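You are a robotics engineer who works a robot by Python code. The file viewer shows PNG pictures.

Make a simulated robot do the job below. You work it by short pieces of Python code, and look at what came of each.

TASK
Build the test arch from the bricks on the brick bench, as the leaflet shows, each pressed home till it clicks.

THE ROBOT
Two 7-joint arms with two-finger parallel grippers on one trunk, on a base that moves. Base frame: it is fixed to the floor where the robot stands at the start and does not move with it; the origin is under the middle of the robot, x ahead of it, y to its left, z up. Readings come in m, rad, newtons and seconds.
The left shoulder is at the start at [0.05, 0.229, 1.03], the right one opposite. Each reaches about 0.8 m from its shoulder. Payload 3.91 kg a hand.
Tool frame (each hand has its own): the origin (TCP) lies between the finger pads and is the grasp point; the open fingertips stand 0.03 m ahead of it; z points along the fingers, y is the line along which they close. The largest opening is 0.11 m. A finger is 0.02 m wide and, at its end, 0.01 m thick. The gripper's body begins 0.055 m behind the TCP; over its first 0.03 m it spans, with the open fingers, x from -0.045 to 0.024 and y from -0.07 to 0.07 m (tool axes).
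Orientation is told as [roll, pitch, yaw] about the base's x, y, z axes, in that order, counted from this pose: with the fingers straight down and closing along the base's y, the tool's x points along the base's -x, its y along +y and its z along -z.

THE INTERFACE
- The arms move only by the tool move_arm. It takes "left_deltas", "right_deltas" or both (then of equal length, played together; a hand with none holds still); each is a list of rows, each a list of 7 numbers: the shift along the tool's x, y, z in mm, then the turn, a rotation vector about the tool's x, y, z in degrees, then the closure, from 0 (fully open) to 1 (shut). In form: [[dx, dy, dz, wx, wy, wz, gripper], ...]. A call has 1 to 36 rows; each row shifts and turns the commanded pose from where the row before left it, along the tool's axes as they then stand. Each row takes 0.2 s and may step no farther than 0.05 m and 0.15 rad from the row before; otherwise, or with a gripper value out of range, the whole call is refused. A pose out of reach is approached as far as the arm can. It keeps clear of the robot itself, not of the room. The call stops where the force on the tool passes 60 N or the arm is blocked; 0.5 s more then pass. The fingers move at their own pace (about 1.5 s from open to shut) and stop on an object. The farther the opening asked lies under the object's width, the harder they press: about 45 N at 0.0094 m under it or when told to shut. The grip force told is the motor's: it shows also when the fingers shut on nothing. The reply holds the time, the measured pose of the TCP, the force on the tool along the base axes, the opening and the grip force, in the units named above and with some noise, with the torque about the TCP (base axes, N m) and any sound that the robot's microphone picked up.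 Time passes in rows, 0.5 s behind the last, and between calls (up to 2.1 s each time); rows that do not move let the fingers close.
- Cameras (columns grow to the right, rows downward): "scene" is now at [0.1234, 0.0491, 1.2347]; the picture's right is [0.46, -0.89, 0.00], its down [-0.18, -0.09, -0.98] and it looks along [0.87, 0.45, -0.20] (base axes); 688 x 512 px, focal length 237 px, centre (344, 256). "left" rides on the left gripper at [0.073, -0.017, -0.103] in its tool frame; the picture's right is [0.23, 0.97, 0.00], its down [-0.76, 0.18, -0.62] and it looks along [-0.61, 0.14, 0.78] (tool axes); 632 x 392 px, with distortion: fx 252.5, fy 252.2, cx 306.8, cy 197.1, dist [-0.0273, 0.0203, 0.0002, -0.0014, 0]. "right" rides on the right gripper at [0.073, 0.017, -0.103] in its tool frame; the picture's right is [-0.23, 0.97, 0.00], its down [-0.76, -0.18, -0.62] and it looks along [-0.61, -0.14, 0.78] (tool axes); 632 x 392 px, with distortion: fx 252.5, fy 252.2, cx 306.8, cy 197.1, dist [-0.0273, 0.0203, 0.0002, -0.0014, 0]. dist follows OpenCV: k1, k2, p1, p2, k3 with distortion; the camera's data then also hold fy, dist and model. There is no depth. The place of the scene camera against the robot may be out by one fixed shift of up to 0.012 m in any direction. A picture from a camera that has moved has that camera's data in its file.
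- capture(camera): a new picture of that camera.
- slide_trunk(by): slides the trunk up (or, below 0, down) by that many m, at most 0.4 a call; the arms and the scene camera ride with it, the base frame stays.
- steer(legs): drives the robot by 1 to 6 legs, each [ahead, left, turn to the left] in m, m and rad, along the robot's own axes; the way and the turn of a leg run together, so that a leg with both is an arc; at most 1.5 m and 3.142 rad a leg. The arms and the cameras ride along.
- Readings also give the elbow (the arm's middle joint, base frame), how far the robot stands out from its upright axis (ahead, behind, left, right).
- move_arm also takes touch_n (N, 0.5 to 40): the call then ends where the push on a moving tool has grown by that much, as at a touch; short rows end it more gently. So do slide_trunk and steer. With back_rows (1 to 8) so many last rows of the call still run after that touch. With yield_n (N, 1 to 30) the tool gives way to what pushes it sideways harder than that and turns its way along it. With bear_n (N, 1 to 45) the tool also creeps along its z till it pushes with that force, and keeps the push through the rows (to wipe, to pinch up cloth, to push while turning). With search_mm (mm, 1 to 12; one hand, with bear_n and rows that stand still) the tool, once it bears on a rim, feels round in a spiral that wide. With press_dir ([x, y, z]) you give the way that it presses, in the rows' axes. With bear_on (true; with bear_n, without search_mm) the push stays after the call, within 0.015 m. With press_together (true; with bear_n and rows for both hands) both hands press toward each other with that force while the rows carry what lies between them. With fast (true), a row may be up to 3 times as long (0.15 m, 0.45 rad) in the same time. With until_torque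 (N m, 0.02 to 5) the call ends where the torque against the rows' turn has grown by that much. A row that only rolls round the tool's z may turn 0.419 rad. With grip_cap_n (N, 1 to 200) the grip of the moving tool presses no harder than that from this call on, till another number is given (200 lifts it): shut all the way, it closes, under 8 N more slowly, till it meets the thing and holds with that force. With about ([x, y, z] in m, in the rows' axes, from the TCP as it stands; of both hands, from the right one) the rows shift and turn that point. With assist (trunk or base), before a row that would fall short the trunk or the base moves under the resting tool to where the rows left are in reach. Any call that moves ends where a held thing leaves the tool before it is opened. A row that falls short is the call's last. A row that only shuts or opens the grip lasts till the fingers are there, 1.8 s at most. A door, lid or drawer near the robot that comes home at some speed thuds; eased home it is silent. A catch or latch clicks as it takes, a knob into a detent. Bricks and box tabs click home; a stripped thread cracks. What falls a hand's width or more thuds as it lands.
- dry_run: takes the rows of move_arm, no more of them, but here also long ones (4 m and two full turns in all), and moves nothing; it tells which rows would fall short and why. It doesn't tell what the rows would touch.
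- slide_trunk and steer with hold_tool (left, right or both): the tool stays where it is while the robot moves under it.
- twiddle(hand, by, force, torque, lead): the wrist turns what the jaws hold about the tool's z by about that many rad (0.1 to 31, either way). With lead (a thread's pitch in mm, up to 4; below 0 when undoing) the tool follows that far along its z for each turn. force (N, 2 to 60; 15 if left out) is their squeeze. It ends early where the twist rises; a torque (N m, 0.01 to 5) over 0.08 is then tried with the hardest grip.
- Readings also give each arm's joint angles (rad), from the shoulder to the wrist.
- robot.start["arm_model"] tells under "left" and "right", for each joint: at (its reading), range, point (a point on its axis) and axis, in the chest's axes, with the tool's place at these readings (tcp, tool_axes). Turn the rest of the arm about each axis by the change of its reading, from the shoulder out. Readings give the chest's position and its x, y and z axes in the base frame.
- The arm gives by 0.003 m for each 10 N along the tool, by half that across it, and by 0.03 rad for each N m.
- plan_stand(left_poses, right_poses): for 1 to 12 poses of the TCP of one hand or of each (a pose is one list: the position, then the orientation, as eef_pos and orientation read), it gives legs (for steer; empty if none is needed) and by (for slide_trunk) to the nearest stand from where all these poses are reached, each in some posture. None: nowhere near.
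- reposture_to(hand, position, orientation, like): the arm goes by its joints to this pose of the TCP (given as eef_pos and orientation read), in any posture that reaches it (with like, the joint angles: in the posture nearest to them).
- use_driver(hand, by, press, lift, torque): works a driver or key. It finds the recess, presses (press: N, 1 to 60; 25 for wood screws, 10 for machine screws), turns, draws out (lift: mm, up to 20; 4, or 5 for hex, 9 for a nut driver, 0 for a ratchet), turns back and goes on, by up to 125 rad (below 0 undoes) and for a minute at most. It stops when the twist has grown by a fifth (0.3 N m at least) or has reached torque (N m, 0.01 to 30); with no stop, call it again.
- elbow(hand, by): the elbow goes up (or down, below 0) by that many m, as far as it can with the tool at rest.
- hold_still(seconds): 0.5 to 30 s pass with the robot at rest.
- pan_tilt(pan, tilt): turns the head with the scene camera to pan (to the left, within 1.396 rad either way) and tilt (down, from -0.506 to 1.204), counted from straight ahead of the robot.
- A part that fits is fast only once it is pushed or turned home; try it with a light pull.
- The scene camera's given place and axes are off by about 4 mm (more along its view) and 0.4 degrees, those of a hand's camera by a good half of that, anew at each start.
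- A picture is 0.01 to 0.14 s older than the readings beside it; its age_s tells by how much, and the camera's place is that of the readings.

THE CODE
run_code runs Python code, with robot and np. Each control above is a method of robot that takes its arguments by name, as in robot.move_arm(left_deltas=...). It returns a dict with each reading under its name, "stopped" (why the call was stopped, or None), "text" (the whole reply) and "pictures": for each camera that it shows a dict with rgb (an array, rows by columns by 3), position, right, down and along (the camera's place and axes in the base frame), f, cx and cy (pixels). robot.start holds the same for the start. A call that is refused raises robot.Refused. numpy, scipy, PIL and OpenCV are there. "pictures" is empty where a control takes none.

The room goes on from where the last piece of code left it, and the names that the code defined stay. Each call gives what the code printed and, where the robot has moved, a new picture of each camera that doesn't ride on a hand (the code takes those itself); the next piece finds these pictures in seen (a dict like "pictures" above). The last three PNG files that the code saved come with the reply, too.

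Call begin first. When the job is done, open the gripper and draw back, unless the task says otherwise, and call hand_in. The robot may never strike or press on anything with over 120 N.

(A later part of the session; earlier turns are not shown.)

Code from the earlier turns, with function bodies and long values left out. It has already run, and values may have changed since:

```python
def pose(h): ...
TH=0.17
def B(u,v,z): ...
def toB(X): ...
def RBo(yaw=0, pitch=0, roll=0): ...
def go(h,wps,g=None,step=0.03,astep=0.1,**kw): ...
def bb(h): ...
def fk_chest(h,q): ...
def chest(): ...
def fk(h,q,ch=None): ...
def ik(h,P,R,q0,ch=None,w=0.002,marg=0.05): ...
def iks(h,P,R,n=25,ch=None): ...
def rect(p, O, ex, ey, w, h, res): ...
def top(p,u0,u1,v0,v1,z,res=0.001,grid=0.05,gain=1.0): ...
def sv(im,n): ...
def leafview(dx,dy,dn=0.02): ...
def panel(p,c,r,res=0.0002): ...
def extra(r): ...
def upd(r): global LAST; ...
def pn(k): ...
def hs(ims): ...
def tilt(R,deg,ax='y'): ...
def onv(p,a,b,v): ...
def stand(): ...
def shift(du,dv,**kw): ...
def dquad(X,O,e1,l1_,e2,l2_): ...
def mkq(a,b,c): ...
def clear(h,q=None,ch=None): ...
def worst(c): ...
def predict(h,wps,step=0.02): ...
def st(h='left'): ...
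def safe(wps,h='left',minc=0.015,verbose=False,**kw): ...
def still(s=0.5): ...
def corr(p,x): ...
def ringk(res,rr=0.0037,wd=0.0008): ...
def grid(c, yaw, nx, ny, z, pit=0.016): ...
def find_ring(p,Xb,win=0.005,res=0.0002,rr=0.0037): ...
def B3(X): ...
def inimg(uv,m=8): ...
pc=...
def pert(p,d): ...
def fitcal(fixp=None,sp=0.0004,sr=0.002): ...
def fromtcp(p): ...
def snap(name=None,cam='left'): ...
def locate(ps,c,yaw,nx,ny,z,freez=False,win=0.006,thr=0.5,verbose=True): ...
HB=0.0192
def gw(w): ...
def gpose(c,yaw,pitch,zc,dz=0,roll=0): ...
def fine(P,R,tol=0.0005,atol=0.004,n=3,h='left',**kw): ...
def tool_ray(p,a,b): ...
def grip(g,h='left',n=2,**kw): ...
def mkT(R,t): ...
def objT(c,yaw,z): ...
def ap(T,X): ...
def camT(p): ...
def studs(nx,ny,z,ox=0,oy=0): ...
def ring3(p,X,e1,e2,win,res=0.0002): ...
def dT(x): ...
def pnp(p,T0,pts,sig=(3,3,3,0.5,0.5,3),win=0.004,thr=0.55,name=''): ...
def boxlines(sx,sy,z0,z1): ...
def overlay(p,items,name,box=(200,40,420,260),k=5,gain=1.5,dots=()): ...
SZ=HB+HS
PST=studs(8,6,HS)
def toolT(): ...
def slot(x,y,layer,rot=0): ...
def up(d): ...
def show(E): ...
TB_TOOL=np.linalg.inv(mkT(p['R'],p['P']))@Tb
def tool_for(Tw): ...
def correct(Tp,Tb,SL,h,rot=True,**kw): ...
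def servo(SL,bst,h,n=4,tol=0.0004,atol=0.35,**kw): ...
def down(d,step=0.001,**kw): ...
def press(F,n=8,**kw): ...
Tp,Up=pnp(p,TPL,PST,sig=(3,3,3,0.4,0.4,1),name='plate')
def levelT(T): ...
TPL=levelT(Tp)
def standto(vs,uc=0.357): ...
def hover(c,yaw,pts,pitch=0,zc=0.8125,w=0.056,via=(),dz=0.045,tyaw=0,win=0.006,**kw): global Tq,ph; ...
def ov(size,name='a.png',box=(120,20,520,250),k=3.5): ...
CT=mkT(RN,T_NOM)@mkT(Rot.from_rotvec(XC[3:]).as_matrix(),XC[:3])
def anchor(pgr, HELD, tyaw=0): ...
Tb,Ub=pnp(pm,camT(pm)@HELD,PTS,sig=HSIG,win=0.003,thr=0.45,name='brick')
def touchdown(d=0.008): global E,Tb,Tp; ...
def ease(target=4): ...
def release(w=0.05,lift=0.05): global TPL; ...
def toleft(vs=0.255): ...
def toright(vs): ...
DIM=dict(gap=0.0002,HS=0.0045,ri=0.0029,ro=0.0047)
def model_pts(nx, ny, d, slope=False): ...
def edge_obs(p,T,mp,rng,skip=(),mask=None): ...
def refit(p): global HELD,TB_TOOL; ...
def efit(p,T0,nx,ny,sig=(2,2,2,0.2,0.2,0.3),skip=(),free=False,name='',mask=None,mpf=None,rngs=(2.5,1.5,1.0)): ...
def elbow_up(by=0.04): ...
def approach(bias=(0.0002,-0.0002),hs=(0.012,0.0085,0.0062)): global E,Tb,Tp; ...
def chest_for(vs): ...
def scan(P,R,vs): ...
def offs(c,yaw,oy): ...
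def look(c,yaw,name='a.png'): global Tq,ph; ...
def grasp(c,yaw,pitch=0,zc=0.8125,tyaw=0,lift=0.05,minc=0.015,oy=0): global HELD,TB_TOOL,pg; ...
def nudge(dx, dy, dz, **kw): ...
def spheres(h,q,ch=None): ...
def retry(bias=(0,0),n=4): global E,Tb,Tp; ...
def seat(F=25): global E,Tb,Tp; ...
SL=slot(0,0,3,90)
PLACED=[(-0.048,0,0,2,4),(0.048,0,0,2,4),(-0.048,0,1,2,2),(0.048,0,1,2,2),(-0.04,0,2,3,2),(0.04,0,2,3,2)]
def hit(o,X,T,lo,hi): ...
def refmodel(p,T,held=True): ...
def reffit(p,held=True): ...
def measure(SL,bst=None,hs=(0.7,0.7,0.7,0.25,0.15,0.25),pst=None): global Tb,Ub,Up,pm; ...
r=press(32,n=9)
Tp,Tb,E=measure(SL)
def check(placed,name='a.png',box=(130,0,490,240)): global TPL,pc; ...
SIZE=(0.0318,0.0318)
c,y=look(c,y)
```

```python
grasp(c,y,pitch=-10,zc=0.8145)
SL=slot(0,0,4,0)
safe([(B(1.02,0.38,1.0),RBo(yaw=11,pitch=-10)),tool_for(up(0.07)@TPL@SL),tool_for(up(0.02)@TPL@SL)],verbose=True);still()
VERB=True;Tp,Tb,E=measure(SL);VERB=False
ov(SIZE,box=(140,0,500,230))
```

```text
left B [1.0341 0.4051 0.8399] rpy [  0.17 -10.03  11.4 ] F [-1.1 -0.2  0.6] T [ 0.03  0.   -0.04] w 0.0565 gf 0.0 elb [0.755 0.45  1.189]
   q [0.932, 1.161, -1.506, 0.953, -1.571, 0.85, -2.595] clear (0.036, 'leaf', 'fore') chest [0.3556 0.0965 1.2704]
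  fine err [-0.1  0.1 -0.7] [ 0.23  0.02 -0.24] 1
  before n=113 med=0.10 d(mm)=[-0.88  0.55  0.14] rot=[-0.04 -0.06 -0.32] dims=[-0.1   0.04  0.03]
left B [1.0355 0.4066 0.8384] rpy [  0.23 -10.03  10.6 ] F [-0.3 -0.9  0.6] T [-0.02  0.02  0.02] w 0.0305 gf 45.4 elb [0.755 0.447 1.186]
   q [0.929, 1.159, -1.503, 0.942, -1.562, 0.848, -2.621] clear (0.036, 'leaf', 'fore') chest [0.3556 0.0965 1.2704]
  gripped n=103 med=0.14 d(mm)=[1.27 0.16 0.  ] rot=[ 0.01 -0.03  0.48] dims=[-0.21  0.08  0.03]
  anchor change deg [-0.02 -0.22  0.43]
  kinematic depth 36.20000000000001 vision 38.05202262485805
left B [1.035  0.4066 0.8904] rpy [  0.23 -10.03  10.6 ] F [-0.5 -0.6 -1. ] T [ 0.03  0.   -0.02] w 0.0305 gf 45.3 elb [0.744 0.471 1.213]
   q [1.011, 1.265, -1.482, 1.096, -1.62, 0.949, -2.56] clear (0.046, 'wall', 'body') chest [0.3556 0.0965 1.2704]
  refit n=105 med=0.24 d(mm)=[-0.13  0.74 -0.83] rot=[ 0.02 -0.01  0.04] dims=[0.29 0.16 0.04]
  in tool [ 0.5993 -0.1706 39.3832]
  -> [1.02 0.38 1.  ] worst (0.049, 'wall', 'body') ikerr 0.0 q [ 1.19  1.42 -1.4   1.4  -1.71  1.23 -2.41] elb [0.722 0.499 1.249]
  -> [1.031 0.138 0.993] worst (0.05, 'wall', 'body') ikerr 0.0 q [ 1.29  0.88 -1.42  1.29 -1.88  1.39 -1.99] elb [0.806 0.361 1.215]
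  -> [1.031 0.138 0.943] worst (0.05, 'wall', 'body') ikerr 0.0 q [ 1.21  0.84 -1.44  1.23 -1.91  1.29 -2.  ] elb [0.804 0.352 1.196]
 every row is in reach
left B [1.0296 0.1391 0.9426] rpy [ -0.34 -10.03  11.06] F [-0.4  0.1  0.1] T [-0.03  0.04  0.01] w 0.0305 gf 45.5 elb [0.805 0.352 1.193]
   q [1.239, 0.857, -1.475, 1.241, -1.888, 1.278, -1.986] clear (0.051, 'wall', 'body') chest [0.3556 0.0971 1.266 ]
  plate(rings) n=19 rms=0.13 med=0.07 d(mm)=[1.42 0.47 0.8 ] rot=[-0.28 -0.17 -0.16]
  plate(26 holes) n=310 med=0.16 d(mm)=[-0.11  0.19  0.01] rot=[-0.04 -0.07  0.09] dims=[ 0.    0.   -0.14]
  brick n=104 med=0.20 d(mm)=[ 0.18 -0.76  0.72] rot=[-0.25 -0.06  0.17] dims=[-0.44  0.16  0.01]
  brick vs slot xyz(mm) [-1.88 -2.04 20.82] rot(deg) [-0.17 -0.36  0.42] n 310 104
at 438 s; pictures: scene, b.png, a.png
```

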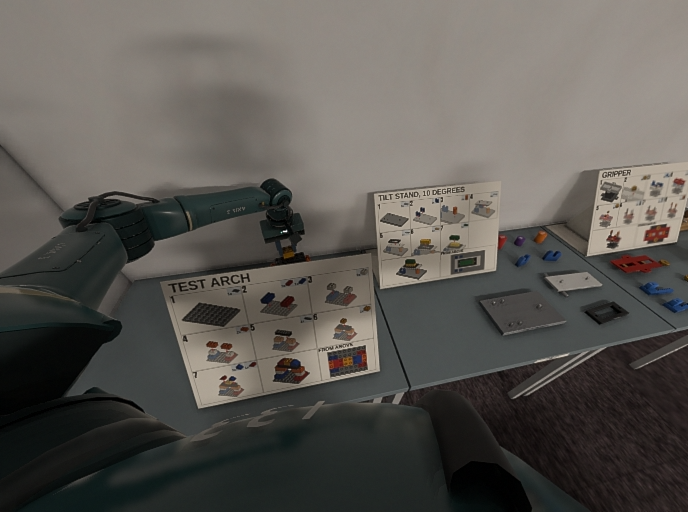

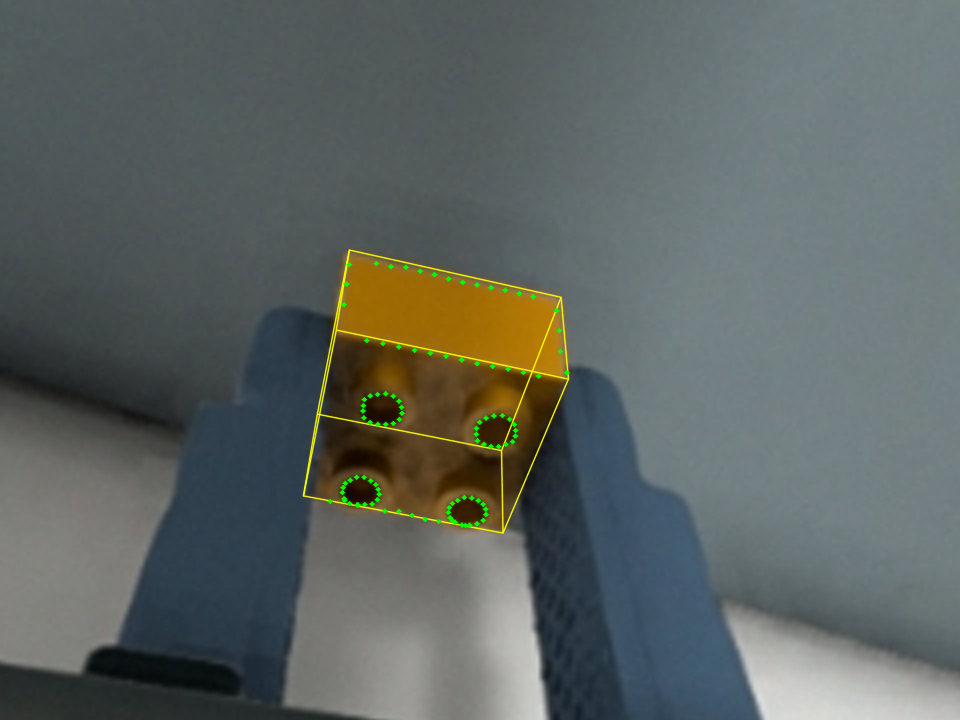

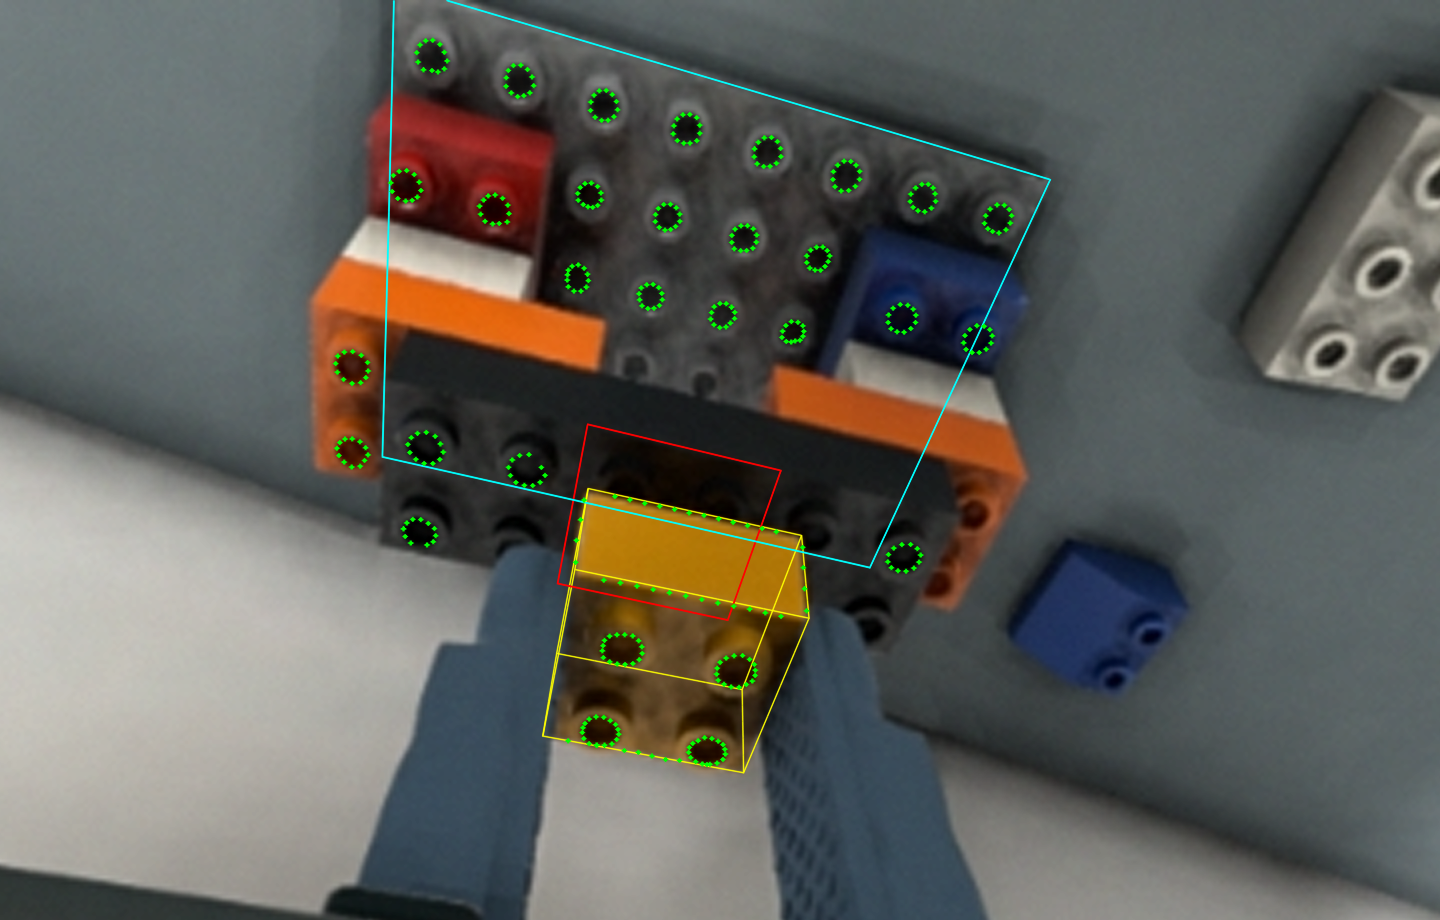

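```python
refit(pm)
ok=False
if approach(bias=(0,0)):
    if np.abs(E[:2,3]).max()<0.0006 or E[2,3]<0.0036: ok=seat(25)
print(ok)
```

```text
refit n=104 med=0.18 d(mm)=[ 0.28 -1.24  1.35] rot=[-0.02 -0.01  0.05] dims=[-0.26  0.13  0.01]
  in tool [ 1.5856 -0.4543 37.8378]
  brick vs slot xyz(mm) [-1.75 -2.53 21.54] rot(deg) [-0.22 -0.35  0.46] n 311 104
  brick vs slot xyz(mm) [ 1.51  0.76 11.17] rot(deg) [-0.03  0.1   0.01] n 319 104
  brick vs slot xyz(mm) [ 0.89 -1.22  8.87] rot(deg) [ 0.    0.12 -0.02] n 322 103
  brick vs slot xyz(mm) [-0.94  0.56  5.62] rot(deg) [-0.03  0.12 -0.01] n 312 103
  >> stopped in row 6 (left hand): the force on the tool changed by as much as was asked; the commanded pose now lies on the row's line, as far along as the tool got
STOP stopped in row 6 (left hand): the force on the tool changed by as much as was asked; the commanded pose now lies on the row's line, as far along as the tool got
  brick vs slot xyz(mm) [ 0.13 -0.71  3.73] rot(deg) [-0.01  0.16  0.01] n 310 103
left B [1.0338 0.138  0.9263] rpy [  0.23 -10.2   10.49] F [-0.1 -0.6  0.7] T [-0.02  0.    0.01] w 0.0305 gf 45.2 elb [0.805 0.347 1.191]
   q [1.216, 0.824, -1.482, 1.187, -1.899, 1.244, -2.009] clear (0.048, 'wall', 'body') chest [0.3556 0.097  1.266 ]
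False
at 445 s; pictures: scene
```

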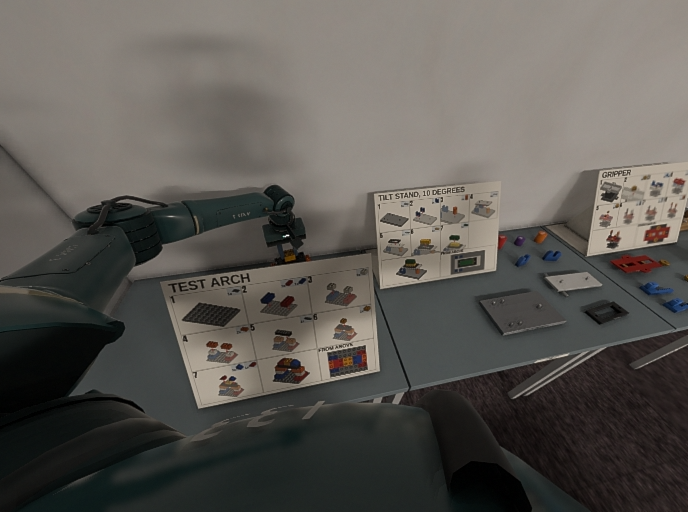

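```python
print(seat(25))
```

```text
left B [1.034  0.1376 0.9259] rpy [  0.17 -10.37  10.54] F [-2.6  1.3 10.4] T [ 0.08  0.06 -0.01] w 0.0305 gf 45.1 elb [0.806 0.345 1.19 ]
   q [1.213, 0.82, -1.482, 1.18, -1.901, 1.241, -2.009] clear (0.047, 'wall', 'body') chest [0.3551 0.0976 1.2658]
  brick vs slot xyz(mm) [ 0.16 -0.61  3.4 ] rot(deg) [0.25 0.12 0.05] n 309 102
  >> heard: click
left B [1.0337 0.1378 0.9228] rpy [  0.17 -10.37  10.66] F [-5.4  5.4 23.4] T [0.12 0.24 0.04] w 0.0305 gf 45.5 elb [0.807 0.343 1.186]
   q [1.208, 0.81, -1.482, 1.161, -1.901, 1.236, -2.016] clear (0.047, 'leaf', 'fore') chest [0.3521 0.0958 1.2667]
  brick vs slot xyz(mm) [ 0.11 -0.49  0.6 ] rot(deg) [0.22 0.09 0.04] n 307 102
True
at 449 s; pictures: scene
```

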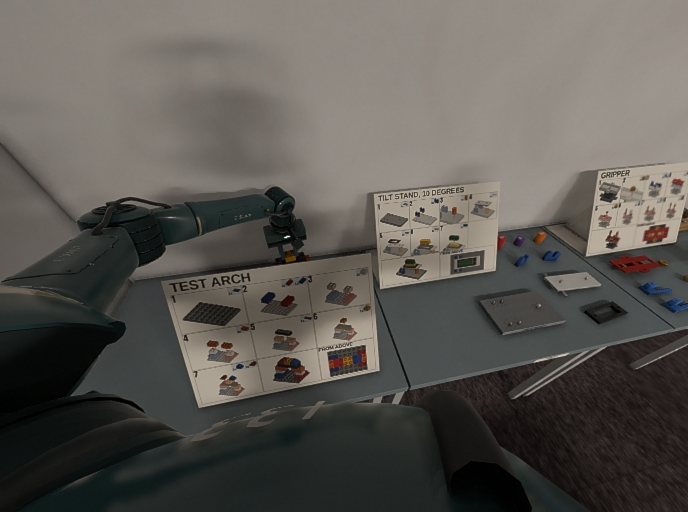

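```python
release()
PLACED.append((0,0,4,2,2))
PREF=np.vstack([PST,studs(2,4,SZ,-0.048),studs(2,4,SZ,0.048),studs(1,2,SZ+2*HB,-0.056),studs(1,2,SZ+2*HB,0.056),studs(2,2,SZ+3*HB,-0.032),studs(2,2,SZ+3*HB,0.032),studs(2,2,SZ+4*HB)])
check([('yellow',SL,(2,2))],'c.png')
safe([(B(1.01,0.22,1.02),RBo(yaw=30,pitch=-5)),(B(1.02,0.29,0.98),RBo(yaw=96)),gpose((1.042,0.277),96,0,0.8125,0.05)],g=gw(0.07),astep=0.13,verbose=True)
still();ph=snap('b.png')
sv(top(ph,1.02,1.14,0.22,0.34,0.825,0.00015,0.01,1.8),'a.png')
```

```text
F [-4.3  5.  24.3] pos [1.0338 0.1378 0.9228]
  F [ 2.  -1.  10.2] pos [1.0335 0.1377 0.9227]
  F [ 0.  -0.9  6.6] pos [1.0336 0.1377 0.9228]
  F [-0.2 -0.7  5.6] pos [1.0336 0.1378 0.9228]
left B [1.032  0.1381 0.9693] rpy [  0.17 -10.49  10.49] F [-0.1 -0.6  0.2] T [-0.03  0.01  0.02] w 0.0505 gf 0.1 elb [0.807 0.358 1.206]
   q [1.281, 0.871, -1.461, 1.272, -1.887, 1.335, -1.99] clear (0.05, 'wall', 'body') chest [0.3553 0.0959 1.2681]
  plate(rings) n=19 rms=0.16 med=0.09 d(mm)=[0.59 1.73 1.4 ] rot=[-0.02  0.03 -0.15]
  plate(34 holes) n=401 med=0.20 d(mm)=[-0.07  0.21 -0.01] rot=[0.17 0.07 0.  ] dims=[ 0.    0.   -0.15]
  yellow n=132 med=0.09 d(mm)=[ 0.09 -0.35  0.36] rot=[-0.18 -0.04  0.27] dims=[-0.53 -0.02  0.01]
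  plate now [1.0389 0.1393 0.8075] 10.829807274406392
  -> [1.01 0.22 1.02] worst (0.05, 'wall', 'body') ikerr 0.0 q [ 1.32  1.1  -1.4   1.42 -1.76  1.48 -1.77] elb [0.782 0.422 1.232]
  -> [1.02 0.29 0.98] worst (0.042, 'wall', 'body') ikerr 0.0 q [ 1.21  1.18 -1.38  1.27 -1.66  1.4  -0.85] elb [0.767 0.443 1.223]
  -> [1.042 0.277 0.887] worst (0.023, 'wall', 'body') ikerr 0.0 q [ 1.09  0.97 -1.41  0.95 -1.65  1.22 -0.97] elb [0.785 0.393 1.182]
 every row is in reach
left B [1.0434 0.2773 0.8857] rpy [ 0.06 -0.17 95.74] F [ 0.   1.3 -0.7] T [0.03 0.   0.03] w 0.0704 gf 0.2 elb [0.785 0.392 1.177]
   q [1.065, 0.963, -1.361, 0.935, -1.677, 1.236, -0.981] clear (0.022, 'wall', 'body') chest [0.3554 0.096  1.2681]
at 460 s; pictures: scene, c.png, b.png, a.png
```

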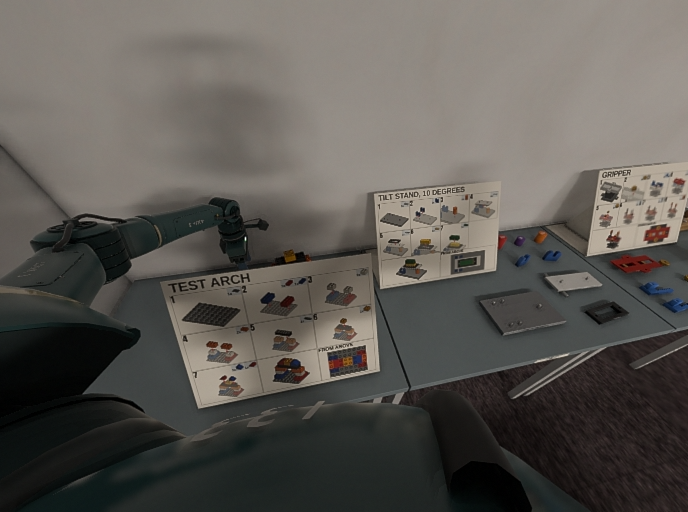

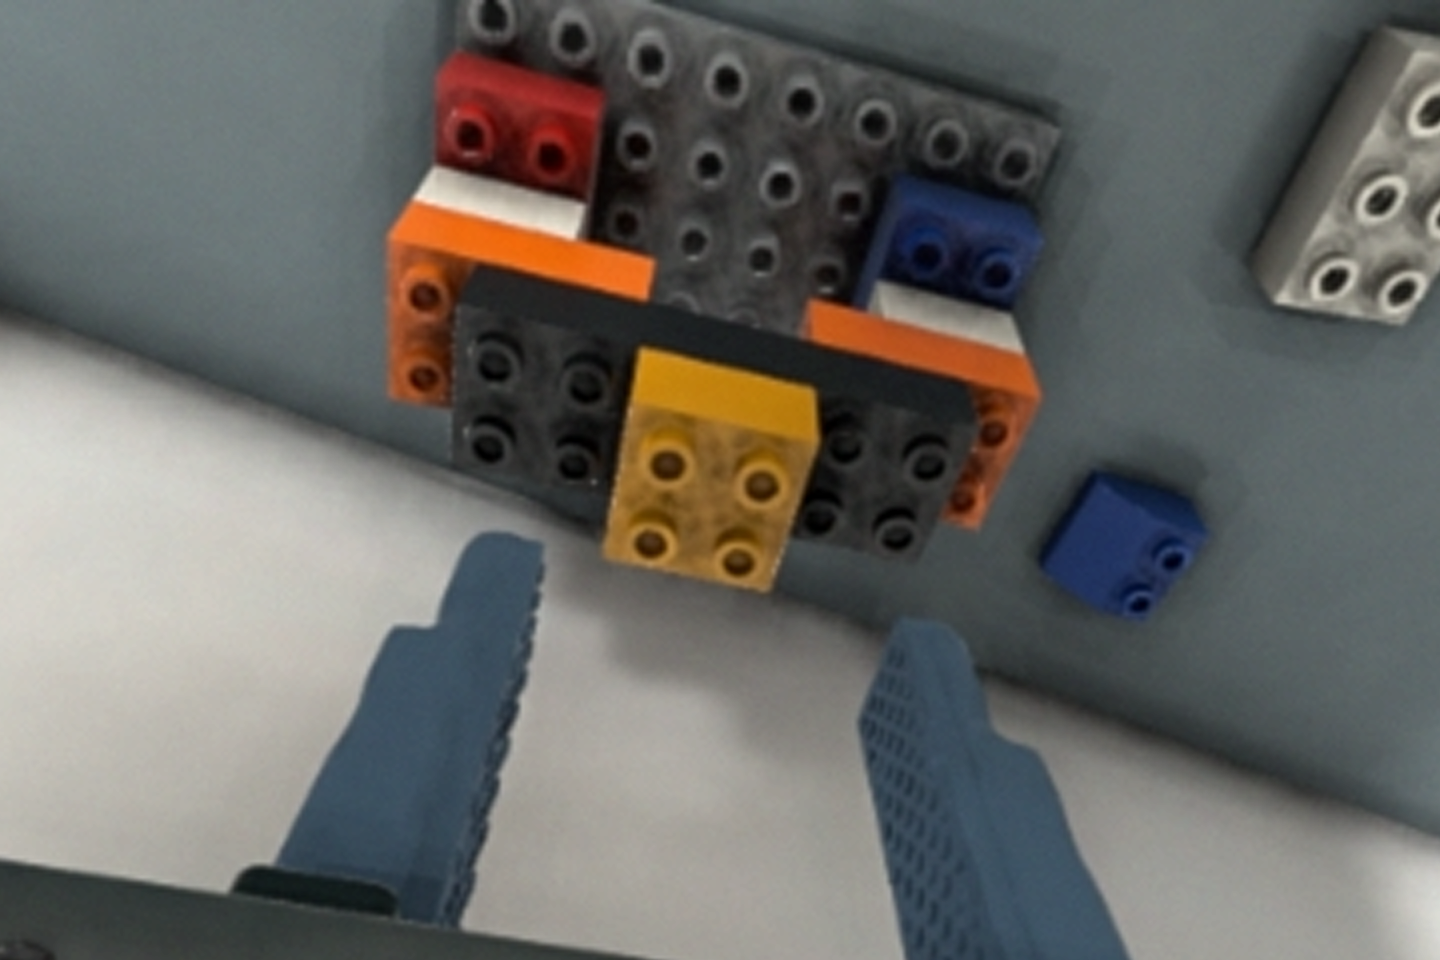

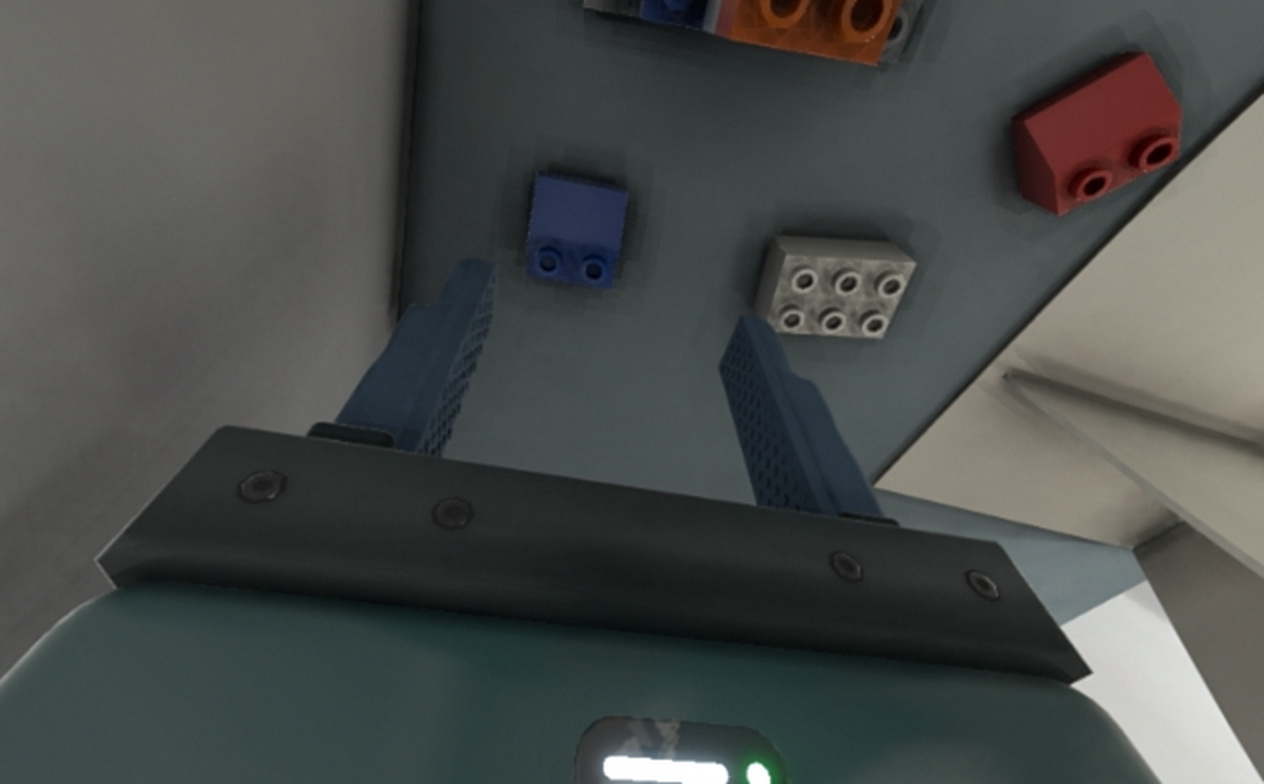

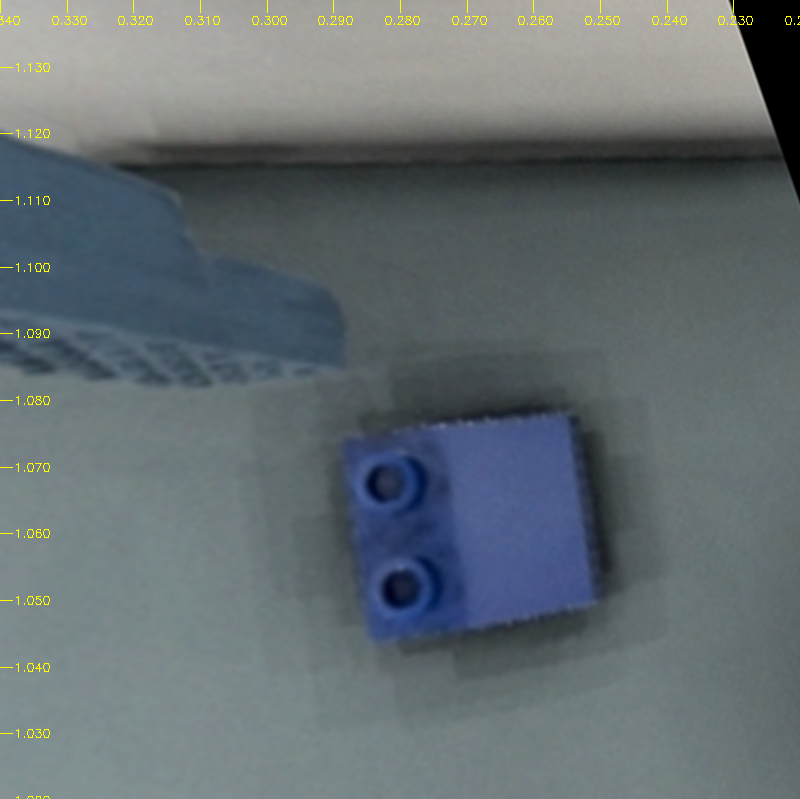

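```python
LIP=0.005
def slope_pts(nx,ny,d):
    sx=0.032-d['gap'];sy=sx;z1=SZ-d['HS'];z0=z1-HB;out=[];zl=z0+LIP
    ns=np.array([0,-(z1-zl),sy/2]);ns/=np.linalg.norm(ns)
    def seg(a,b,n1,n2,kind,n):
        a=np.array(a);b=np.array(b);t=(b-a)/np.linalg.norm(b-a)
        for s in np.linspace(0.12,0.88,n): out.append((a+(b-a)*s,t,kind,n1,n2))
    h=sx/2
    seg((-h,h,z1),(h,h,z1),(0,1,0),(0,0,1),'top2',12)
    seg((-h,0,z1),(h,0,z1),ns,(0,0,1),'crest',12)
    seg((-h,-h,zl),(h,-h,zl),(0,-1,0),ns,'lip',12)
    seg((-h,-h,z0),(h,-h,z0),(0,-1,0),(0,0,-1),'bot0',12)
    for s,k in((1,'1'),(-1,'3')):
        seg((s*h,0,z1),(s*h,h,z1),(s,0,0),(0,0,1),'top'+k,6)
        seg((s*h,-h,zl),(s*h,0,z1),(s,0,0),ns,'slo'+k,8)
    for s in studs(2,1,SZ,0,0.008):
        for a in np.linspace(0,2*np.pi,20,endpoint=False):
            out.append((s+d['ri']*np.array([np.cos(a),np.sin(a),0]),np.array([-np.sin(a),np.cos(a),0]),'hole',(0,0,1),(0,0,1)))
    return out
def slines():
    h=0.0156;z1=SZ-DIM['HS'];z0=z1-HB;zl=z0+LIP;pr=[(-h,z0),(-h,zl),(0,z1),(h,z1),(h,z0)];Ls=[]
    for i in range(5):
        a,b=pr[i],pr[(i+1)%5]
        Ls+=[((s*h,*a),(s*h,*b)) for s in(1,-1)]+[((-h,*a),(h,*a))]
    return np.array(Ls)
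MPF=slope_pts;SKIP=('top1','top3')
T1,Q1=efit(ph,objT((1.0604,0.2725),96.5,0.802),2,2,sig=(3,3,1,0.2,0.2,3),skip=('lip',),mpf=MPF,name='blue',rngs=(3,2,1.2))
T2,Q2=efit(ph,objT((0.913,0.188),140,0.802),2,2,sig=(5,5,1,0.2,0.2,8),skip=('lip',),mpf=MPF,name='red',rngs=(6,5,3,2,1.2))
T3,Q3=efit(pc,T1,2,2,sig=(3,3,1,0.2,0.2,3),skip=('lip',),mpf=MPF,name='blue side',rngs=(3,2,1.2))
for T in(T1,T2,T3): print(toB(T[:3,3]),np.degrees(np.arctan2(T[1,0],T[0,0])-TH)+90)
sv(hs([overlay(ph,[(T1,slines(),(255,255,0))],None,box=(250,70,330,160),k=6,dots=[Q1],gain=2),overlay(ph,[(T2,slines(),(255,255,0))],None,box=(495,15,605,120),k=5,dots=[Q2],gain=2),overlay(pc,[(T3,slines(),(255,255,0))],None,box=(380,105,440,165),k=8,dots=[Q3],gain=2)]),'a.png')
```

```text
blue n=101 med=0.20 d(mm)=[ 0.54  0.45 -0.23] rot=[ 0.09 -0.03  1.83] dims=[-0.39 -0.03  0.08]
  red n=92 med=0.18 d(mm)=[1.21 0.69 1.23] rot=[-0.16  0.03  1.66] dims=[-0.38  0.13 -0.02]
  blue side n=92 med=0.15 d(mm)=[-3.1   0.87  0.85] rot=[-0.09 -0.01 -0.12] dims=[-0.46  0.09 -0.32]
[1.0609 0.273  0.8018] 98.32623804125296
[0.9132 0.1894 0.8032] 141.663009381227
[1.0577 0.2734 0.8026] 98.20716589964049
at 460 s; pictures: a.png
```

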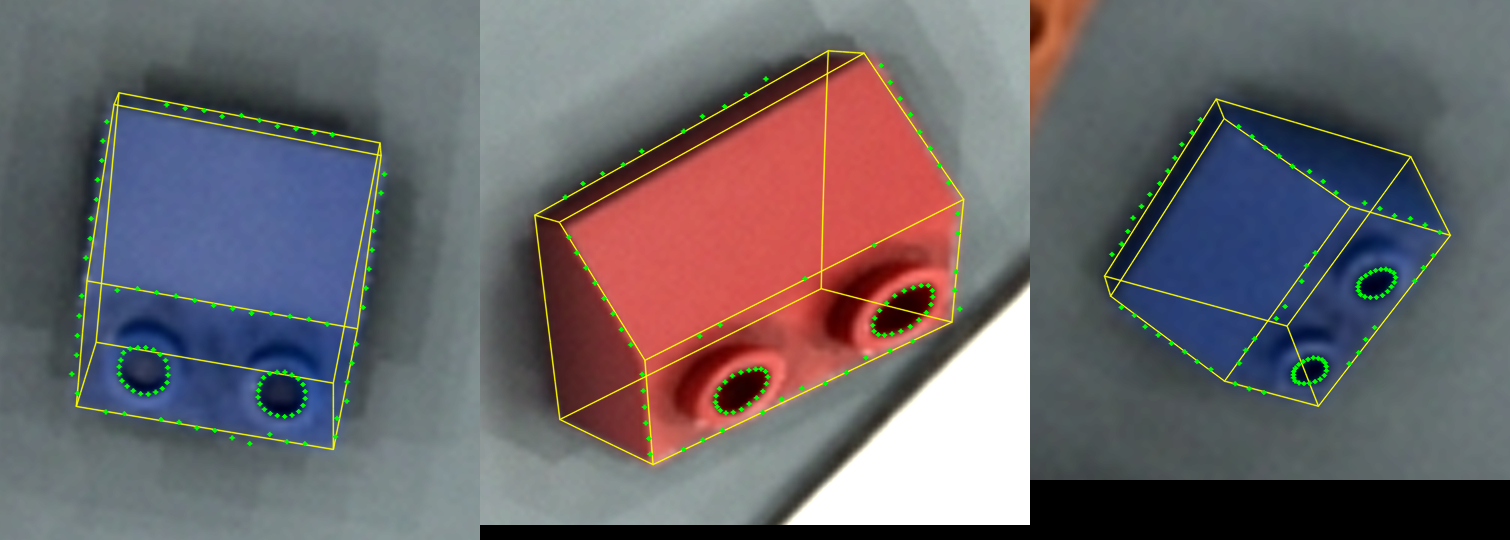

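```python
LIP=0.0062
c,y=np.array([1.0605,0.273]),98.3
cg=c-0.012*np.array([np.cos(np.radians(8.3)),np.sin(np.radians(8.3))])
P,R=gpose(cg,y,0,0.8115)
r=safe([(P+[0,0,0.025],R)],minc=0.012);still();p=snap()
T,Q=efit(p,objT(c,y,0.802),2,2,sig=(3,3,1,0.2,0.2,3),mpf=MPF,name='blue',rngs=(4,3,2,1.2))
print('brick in tool',(CT@np.linalg.inv(camT(p))@T)[:3,3]*1000)
r=safe([(P,R)],step=0.006,touch_n=5,minc=0.012);still();p=snap()
T,Q=efit(p,T,2,2,sig=(3,3,1,0.2,0.2,3),mpf=MPF,name='blue',rngs=(4,3,2,1.2))
print('brick in tool',(CT@np.linalg.inv(camT(p))@T)[:3,3]*1000)
overlay(p,[(T,slines(),(255,255,0))],'a.png',box=(200,60,440,240),k=5,dots=[Q],gain=2);
```

```text
left B [1.0486 0.2724 0.8617] rpy [ 0.   -0.11 98.26] F [ 0.4 -0.1  0. ] T [0.01 0.01 0.01] w 0.0704 gf 0.0 elb [0.79  0.373 1.165]
   q [1.04, 0.887, -1.36, 0.815, -1.672, 1.197, -0.984] clear (0.016, 'wall', 'cam') chest [0.3551 0.0961 1.2681]
  blue n=112 med=0.20 d(mm)=[-1.53  0.5  -0.72] rot=[ 0.06 -0.02  0.14] dims=[-0.23  0.    0.08]
brick in tool [ -0.0493 -11.5935  60.9931]
  -> [1.049 0.271 0.836] worst (0.001, 'leaf', 'fore') ikerr 0.0 q [ 1.01  0.82 -1.36  0.7  -1.66  1.15 -1.04] elb [0.788 0.356 1.151]
 every row is in reach
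Traceback (most recent call last):
  File "code82", line 9, in <module>
    r=safe([(P,R)],step=0.006,touch_n=5,minc=0.012);still();p=snap()
  File "code24", line 16, in safe
    if not ok: raise RuntimeError('not safe')
               ^^^^^^^^^^^^^^^^^^^^^^^^^^^^^^
RuntimeError: not safe
at 462 s; pictures: scene
```

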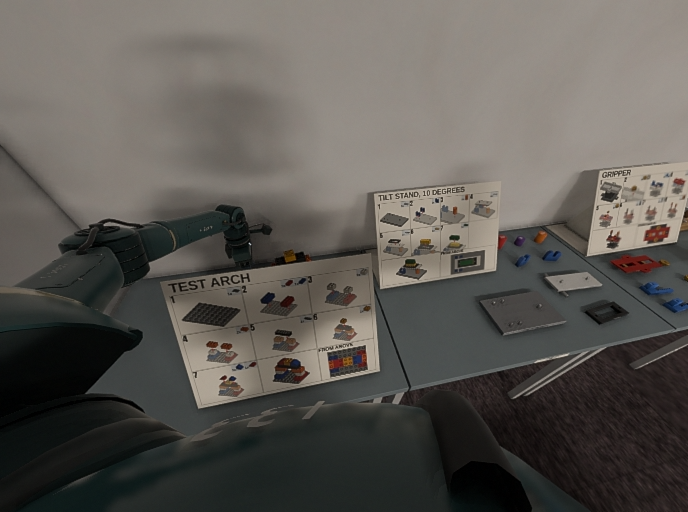

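```python
elbow_up(0.05)
r=safe([(P,R)],step=0.006,touch_n=5,minc=0.012,verbose=True);still();p=snap()
T,Q=efit(p,T,2,2,sig=(3,3,1,0.2,0.2,3),mpf=MPF,name='blue',rngs=(4,3,2,1.2))
print('brick in tool',(CT@np.linalg.inv(camT(p))@T)[:3,3]*1000)
overlay(p,[(T,slines(),(255,255,0))],'a.png',box=(200,60,440,240),k=5,dots=[Q],gain=2);
```

```text
left B [1.0486 0.2725 0.8616] rpy [-0.11 -0.11 98.26] F [-0.1  1.1 -0.9] T [0.04 0.   0.  ] w 0.0704 gf 0.1 elb [0.809 0.353 1.213]
   q [1.363, 0.85, -2.117, 0.813, -1.147, 0.977, -1.026] clear (0.015, 'wall', 'cam') chest [0.3559 0.0958 1.2681]
  -> [1.049 0.271 0.836] worst (0.015, 'wall', 'cam') ikerr 0.0 q [ 1.28  0.8  -2.09  0.71 -1.11  0.95 -1.08] elb [0.808 0.34  1.193]
 every row is in reach
left B [1.0484 0.2702 0.8373] rpy [ 0.29  0.29 98.32] F [ 1.1 -0.3  0.9] T [ 0.01  0.02 -0.01] w 0.0704 gf 0.0 elb [0.808 0.338 1.192]
   q [1.279, 0.799, -2.08, 0.71, -1.107, 0.96, -1.08] clear (0.014, 'wall', 'cam') chest [0.356  0.0958 1.268 ]
  blue n=106 med=0.19 d(mm)=[ 0.93 -0.26  0.78] rot=[-0.07  0.01  0.25] dims=[-0.42  0.03  0.08]
brick in tool [ -2.2986 -12.4652  36.7383]
at 465 s; pictures: scene, a.png
```

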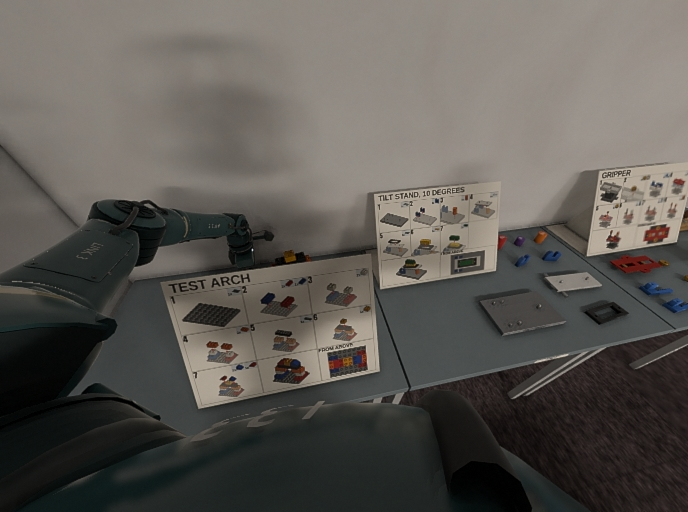

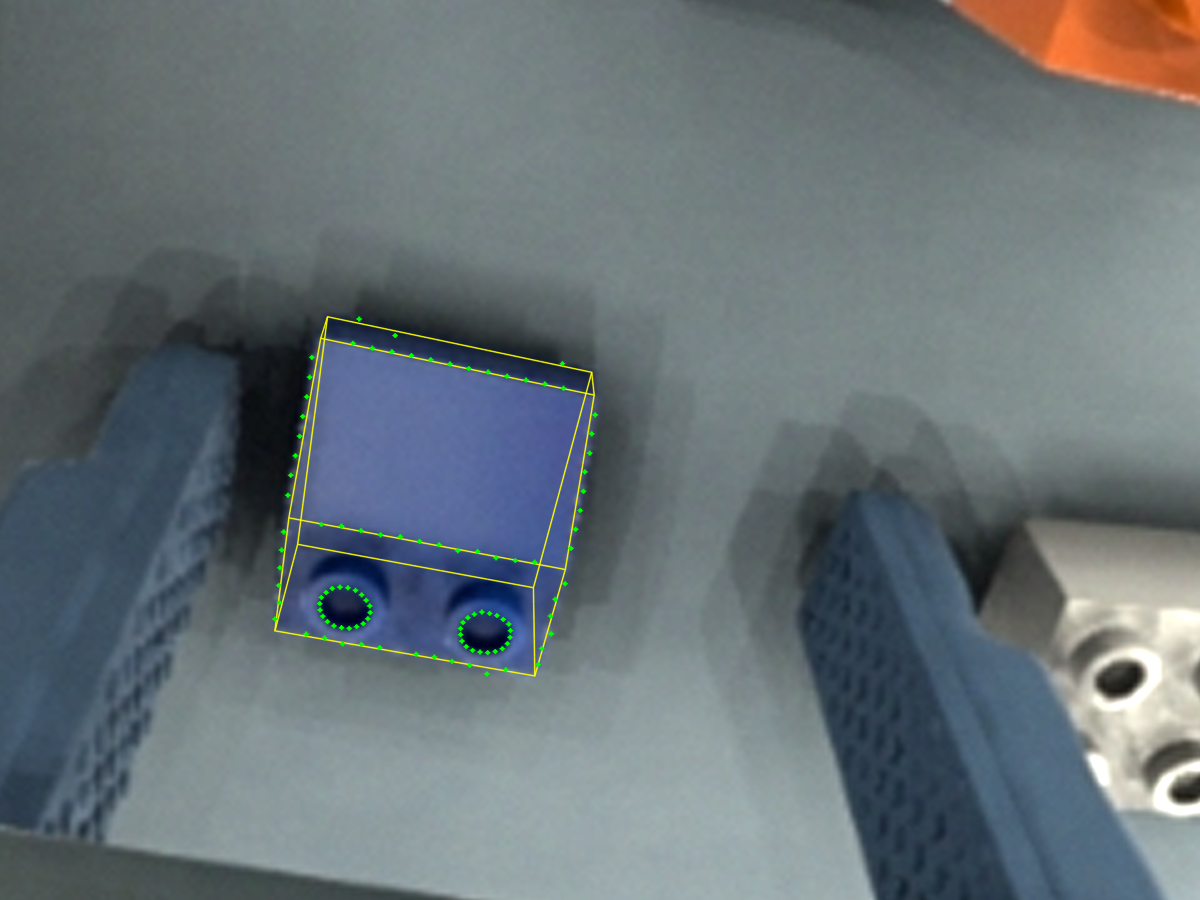

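```python
P1,R1=pose('left');go('left',[(P1+R1@np.array([-0.002,0,0.0003]),R)],touch_n=5)
for w in(0.055,0.046,0.038): grip(gw(w),n=1)
grip(1.0);still();st();pg=snap()
T0=camT(pg)@np.linalg.inv(CT)@mkT(np.array([[0,-1,0],[-1,0,0],[0,0,-1.]]),[0,-0.0003,0.0365])
T,Q=efit(pg,T0,2,2,sig=(2,3,1,0.3,0.2,0.5),skip=SKIP,mpf=MPF,name='gripped',rngs=(5,3,2,1.2))
HELD=anchor(pg,np.linalg.inv(camT(pg))@T);print((CT@HELD)[:3,3]*1000,'TCP z',pg['P'][2])
P1,R1=pose('left');go('left',[(P1+B(-0.004,0,0.05),R1)],step=0.015);still();st();p=snap()
Tb,Q2=refit(p)
sv(hs([overlay(pg,[(T,slines(),(255,255,0))],None,box=(250,100,370,220),k=6,dots=[Q],gain=2),overlay(p,[(Tb,slines(),(255,255,0))],None,box=(250,100,370,220),k=6,dots=[Q2],gain=2)]),'a.png')
```

```text
left B [1.0471 0.2726 0.8384] rpy [ 0.06 -0.17 98.26] F [ 0.8  0.3 -0.3] T [-0.02  0.    0.  ] w 0.0303 gf 45.1 elb [0.806 0.34  1.191]
   q [1.281, 0.799, -2.084, 0.712, -1.115, 0.96, -1.075] clear (0.015, 'wall', 'cam') chest [0.3559 0.0958 1.268 ]
  gripped n=85 med=0.16 d(mm)=[ 0.01 -1.38  0.52] rot=[-0.14  0.01 -0.05] dims=[0.14 0.02 0.11]
  anchor change deg [ 0.03  0.01 -0.05]
[ 1.3927 -0.3186 35.976 ] TCP z 0.8384
left B [1.0438 0.2729 0.8875] rpy [ 0.06 -0.17 98.26] F [0.8 0.7 0.2] T [-0.03 -0.01  0.03] w 0.0303 gf 44.2 elb [0.806 0.37  1.236]
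   q [1.482, 0.906, -2.194, 0.939, -1.164, 0.995, -0.969] clear (0.019, 'wall', 'cam') chest [0.3561 0.0974 1.2646]
  refit n=99 med=0.16 d(mm)=[ 0.07 -0.15  0.21] rot=[-0.  0. -0.] dims=[0.34 0.04 0.1 ]
  in tool [ 1.5383 -0.386  35.7657]
at 471 s; pictures: scene, a.png
```

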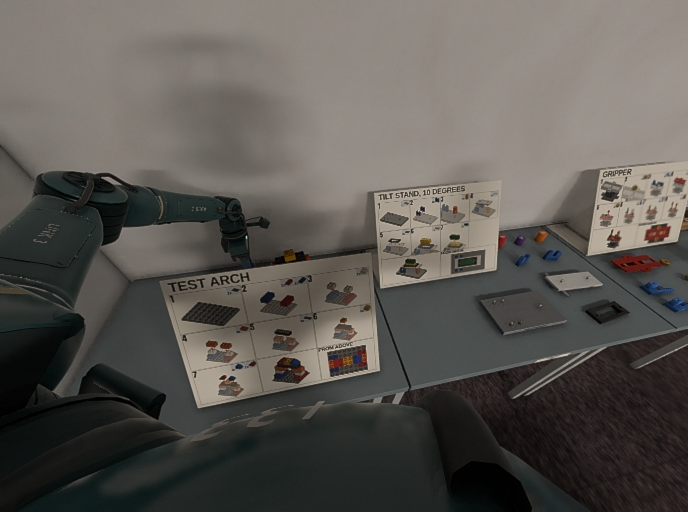

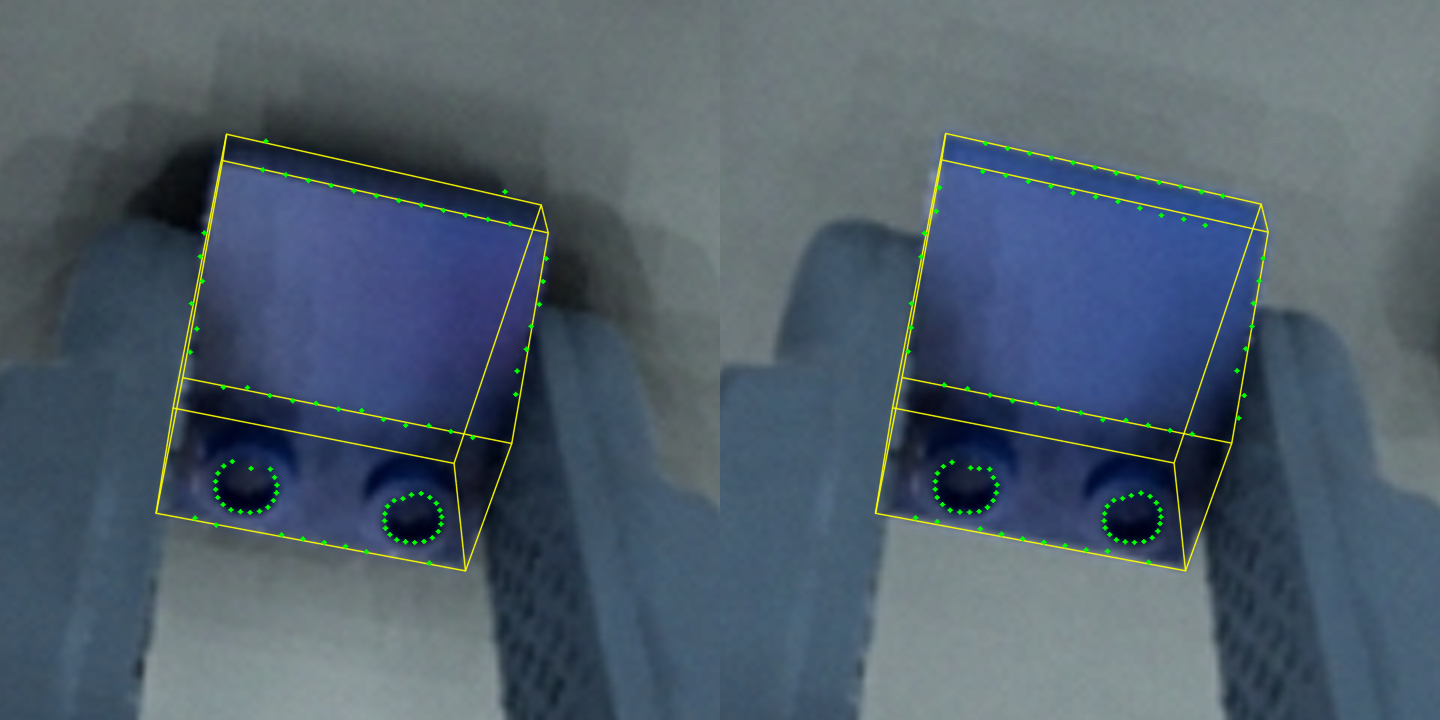

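```python
def setdepth(d):
    global HELD,TB_TOOL
    cpt=HELD[:3,3]+HELD[:3,2]*0.015;cur=(CT@HELD)[2,3];rayt=CT[:3,:3]@cpt;k=(d-cur)/rayt[2]
    HELD=HELD.copy();HELD[:3,3]+=cpt*k;TB_TOOL=CT@HELD;print('  in tool',TB_TOOL[:3,3]*1000)
setdepth(0.0368)
HS_=(0.5,0.5,0.15,0.15,0.1,0.2)
measure.__defaults__=(None,HS_,None)
safe([(B(1.02,0.27,1.0),RBo(yaw=98)),(B(0.99,0.25,1.10),RBo(yaw=100))])
standto(0.17)
SL=slot(0.032,0,4,90)
OUT=mkT(np.eye(3),[0,-0.004,0])
safe([tool_for(up(0.08)@TPL@SL@OUT),tool_for(up(0.032)@TPL@SL@OUT)],verbose=True,minc=0.01);still()
VERB=True;Tp,Tb,E=measure(SL);VERB=False
def ovs(name='a.png',box=(140,0,500,230)):
    overlay(pm,[(Tb,slines(),(255,255,0)),(Tp@SL,boxlines(0.0312,0.0312,0.0008,0.0009),(255,0,0)),(Tp@slot(0,0,4),boxlines(0.0312,0.0312,0.0008,0.02),(0,255,255))],name,box=box,k=4,dots=[Ub,Up])
ovs()
```

```text
in tool [ 0.9391 -0.2369 36.8   ]
left B [0.9901 0.2486 1.0989] rpy [-0.   -0.23 99.92] F [-0.6 -0.7 -0.3] T [ 0.    0.01 -0.01] w 0.0303 gf 45.3 elb [0.764 0.445 1.316]
   q [2.028, 1.173, -2.112, 1.485, -1.391, 1.475, -0.611] clear (0.071, 'wall', 'cam') chest [0.3561 0.0974 1.2643]
chest [0.3561 0.0974 1.2643] heading -30.4 Lshoulder [0.515  0.2697 1.2643] out [0.557, 0.295, 0.57, 0.596]
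None
chest [ 0.3565 -0.0041  1.2637] heading -30.4 Lshoulder [0.5156 0.168  1.2638] out [0.557, 0.295, 0.57, 0.597]
left B [0.9899 0.1491 1.0985] rpy [-0.06 -0.06 99.98] F [ 0.2 -0.4  0.2] T [ 0.01 -0.    0.03] w 0.0303 gf 45.0 elb [0.766 0.346 1.313]
   q [2.028, 1.176, -2.112, 1.487, -1.389, 1.471, -0.611] clear (0.071, 'wall', 'cam') chest [ 0.3565 -0.0041  1.2637]
  -> [1.045 0.105 1.001] worst (0.015, 'wall', 'cam') ikerr 0.0 q [ 1.72  0.91 -2.11  1.12 -1.29  1.24 -0.71] elb [0.81  0.266 1.284]
  -> [1.045 0.105 0.953] worst (0.015, 'wall', 'cam') ikerr 0.0 q [ 1.61  0.87 -2.11  1.06 -1.28  1.15 -0.73] elb [0.814 0.255 1.262]
 every row is in reach
left B [1.046  0.1052 0.9528] rpy [  0.    -0.11 101.01] F [-0.  -0.7  0.3] T [ 0.02 -0.02 -0.01] w 0.0303 gf 45.2 elb [0.815 0.258 1.262]
   q [1.581, 0.866, -2.084, 1.044, -1.293, 1.143, -0.733] clear (0.015, 'wall', 'cam') chest [ 0.3568 -0.0023  1.2697]
  plate(rings) n=11 rms=0.14 med=0.11 d(mm)=[-0.41  0.66  2.32] rot=[-0.01  0.43  0.06]
  plate(13 holes) n=156 med=0.12 d(mm)=[-0.2   0.07 -0.51] rot=[0.04 0.33 0.04] dims=[ 0.    0.   -0.14]
  brick n=97 med=0.22 d(mm)=[0.1  0.02 0.07] rot=[-0.03 -0.02  0.13] dims=[-0.5   0.05  0.11]
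  brick vs slot xyz(mm) [-1.06 -3.27 30.92] rot(deg) [-0.35  0.06  0.13] n 156 97
at 478 s; pictures: scene, a.png
```

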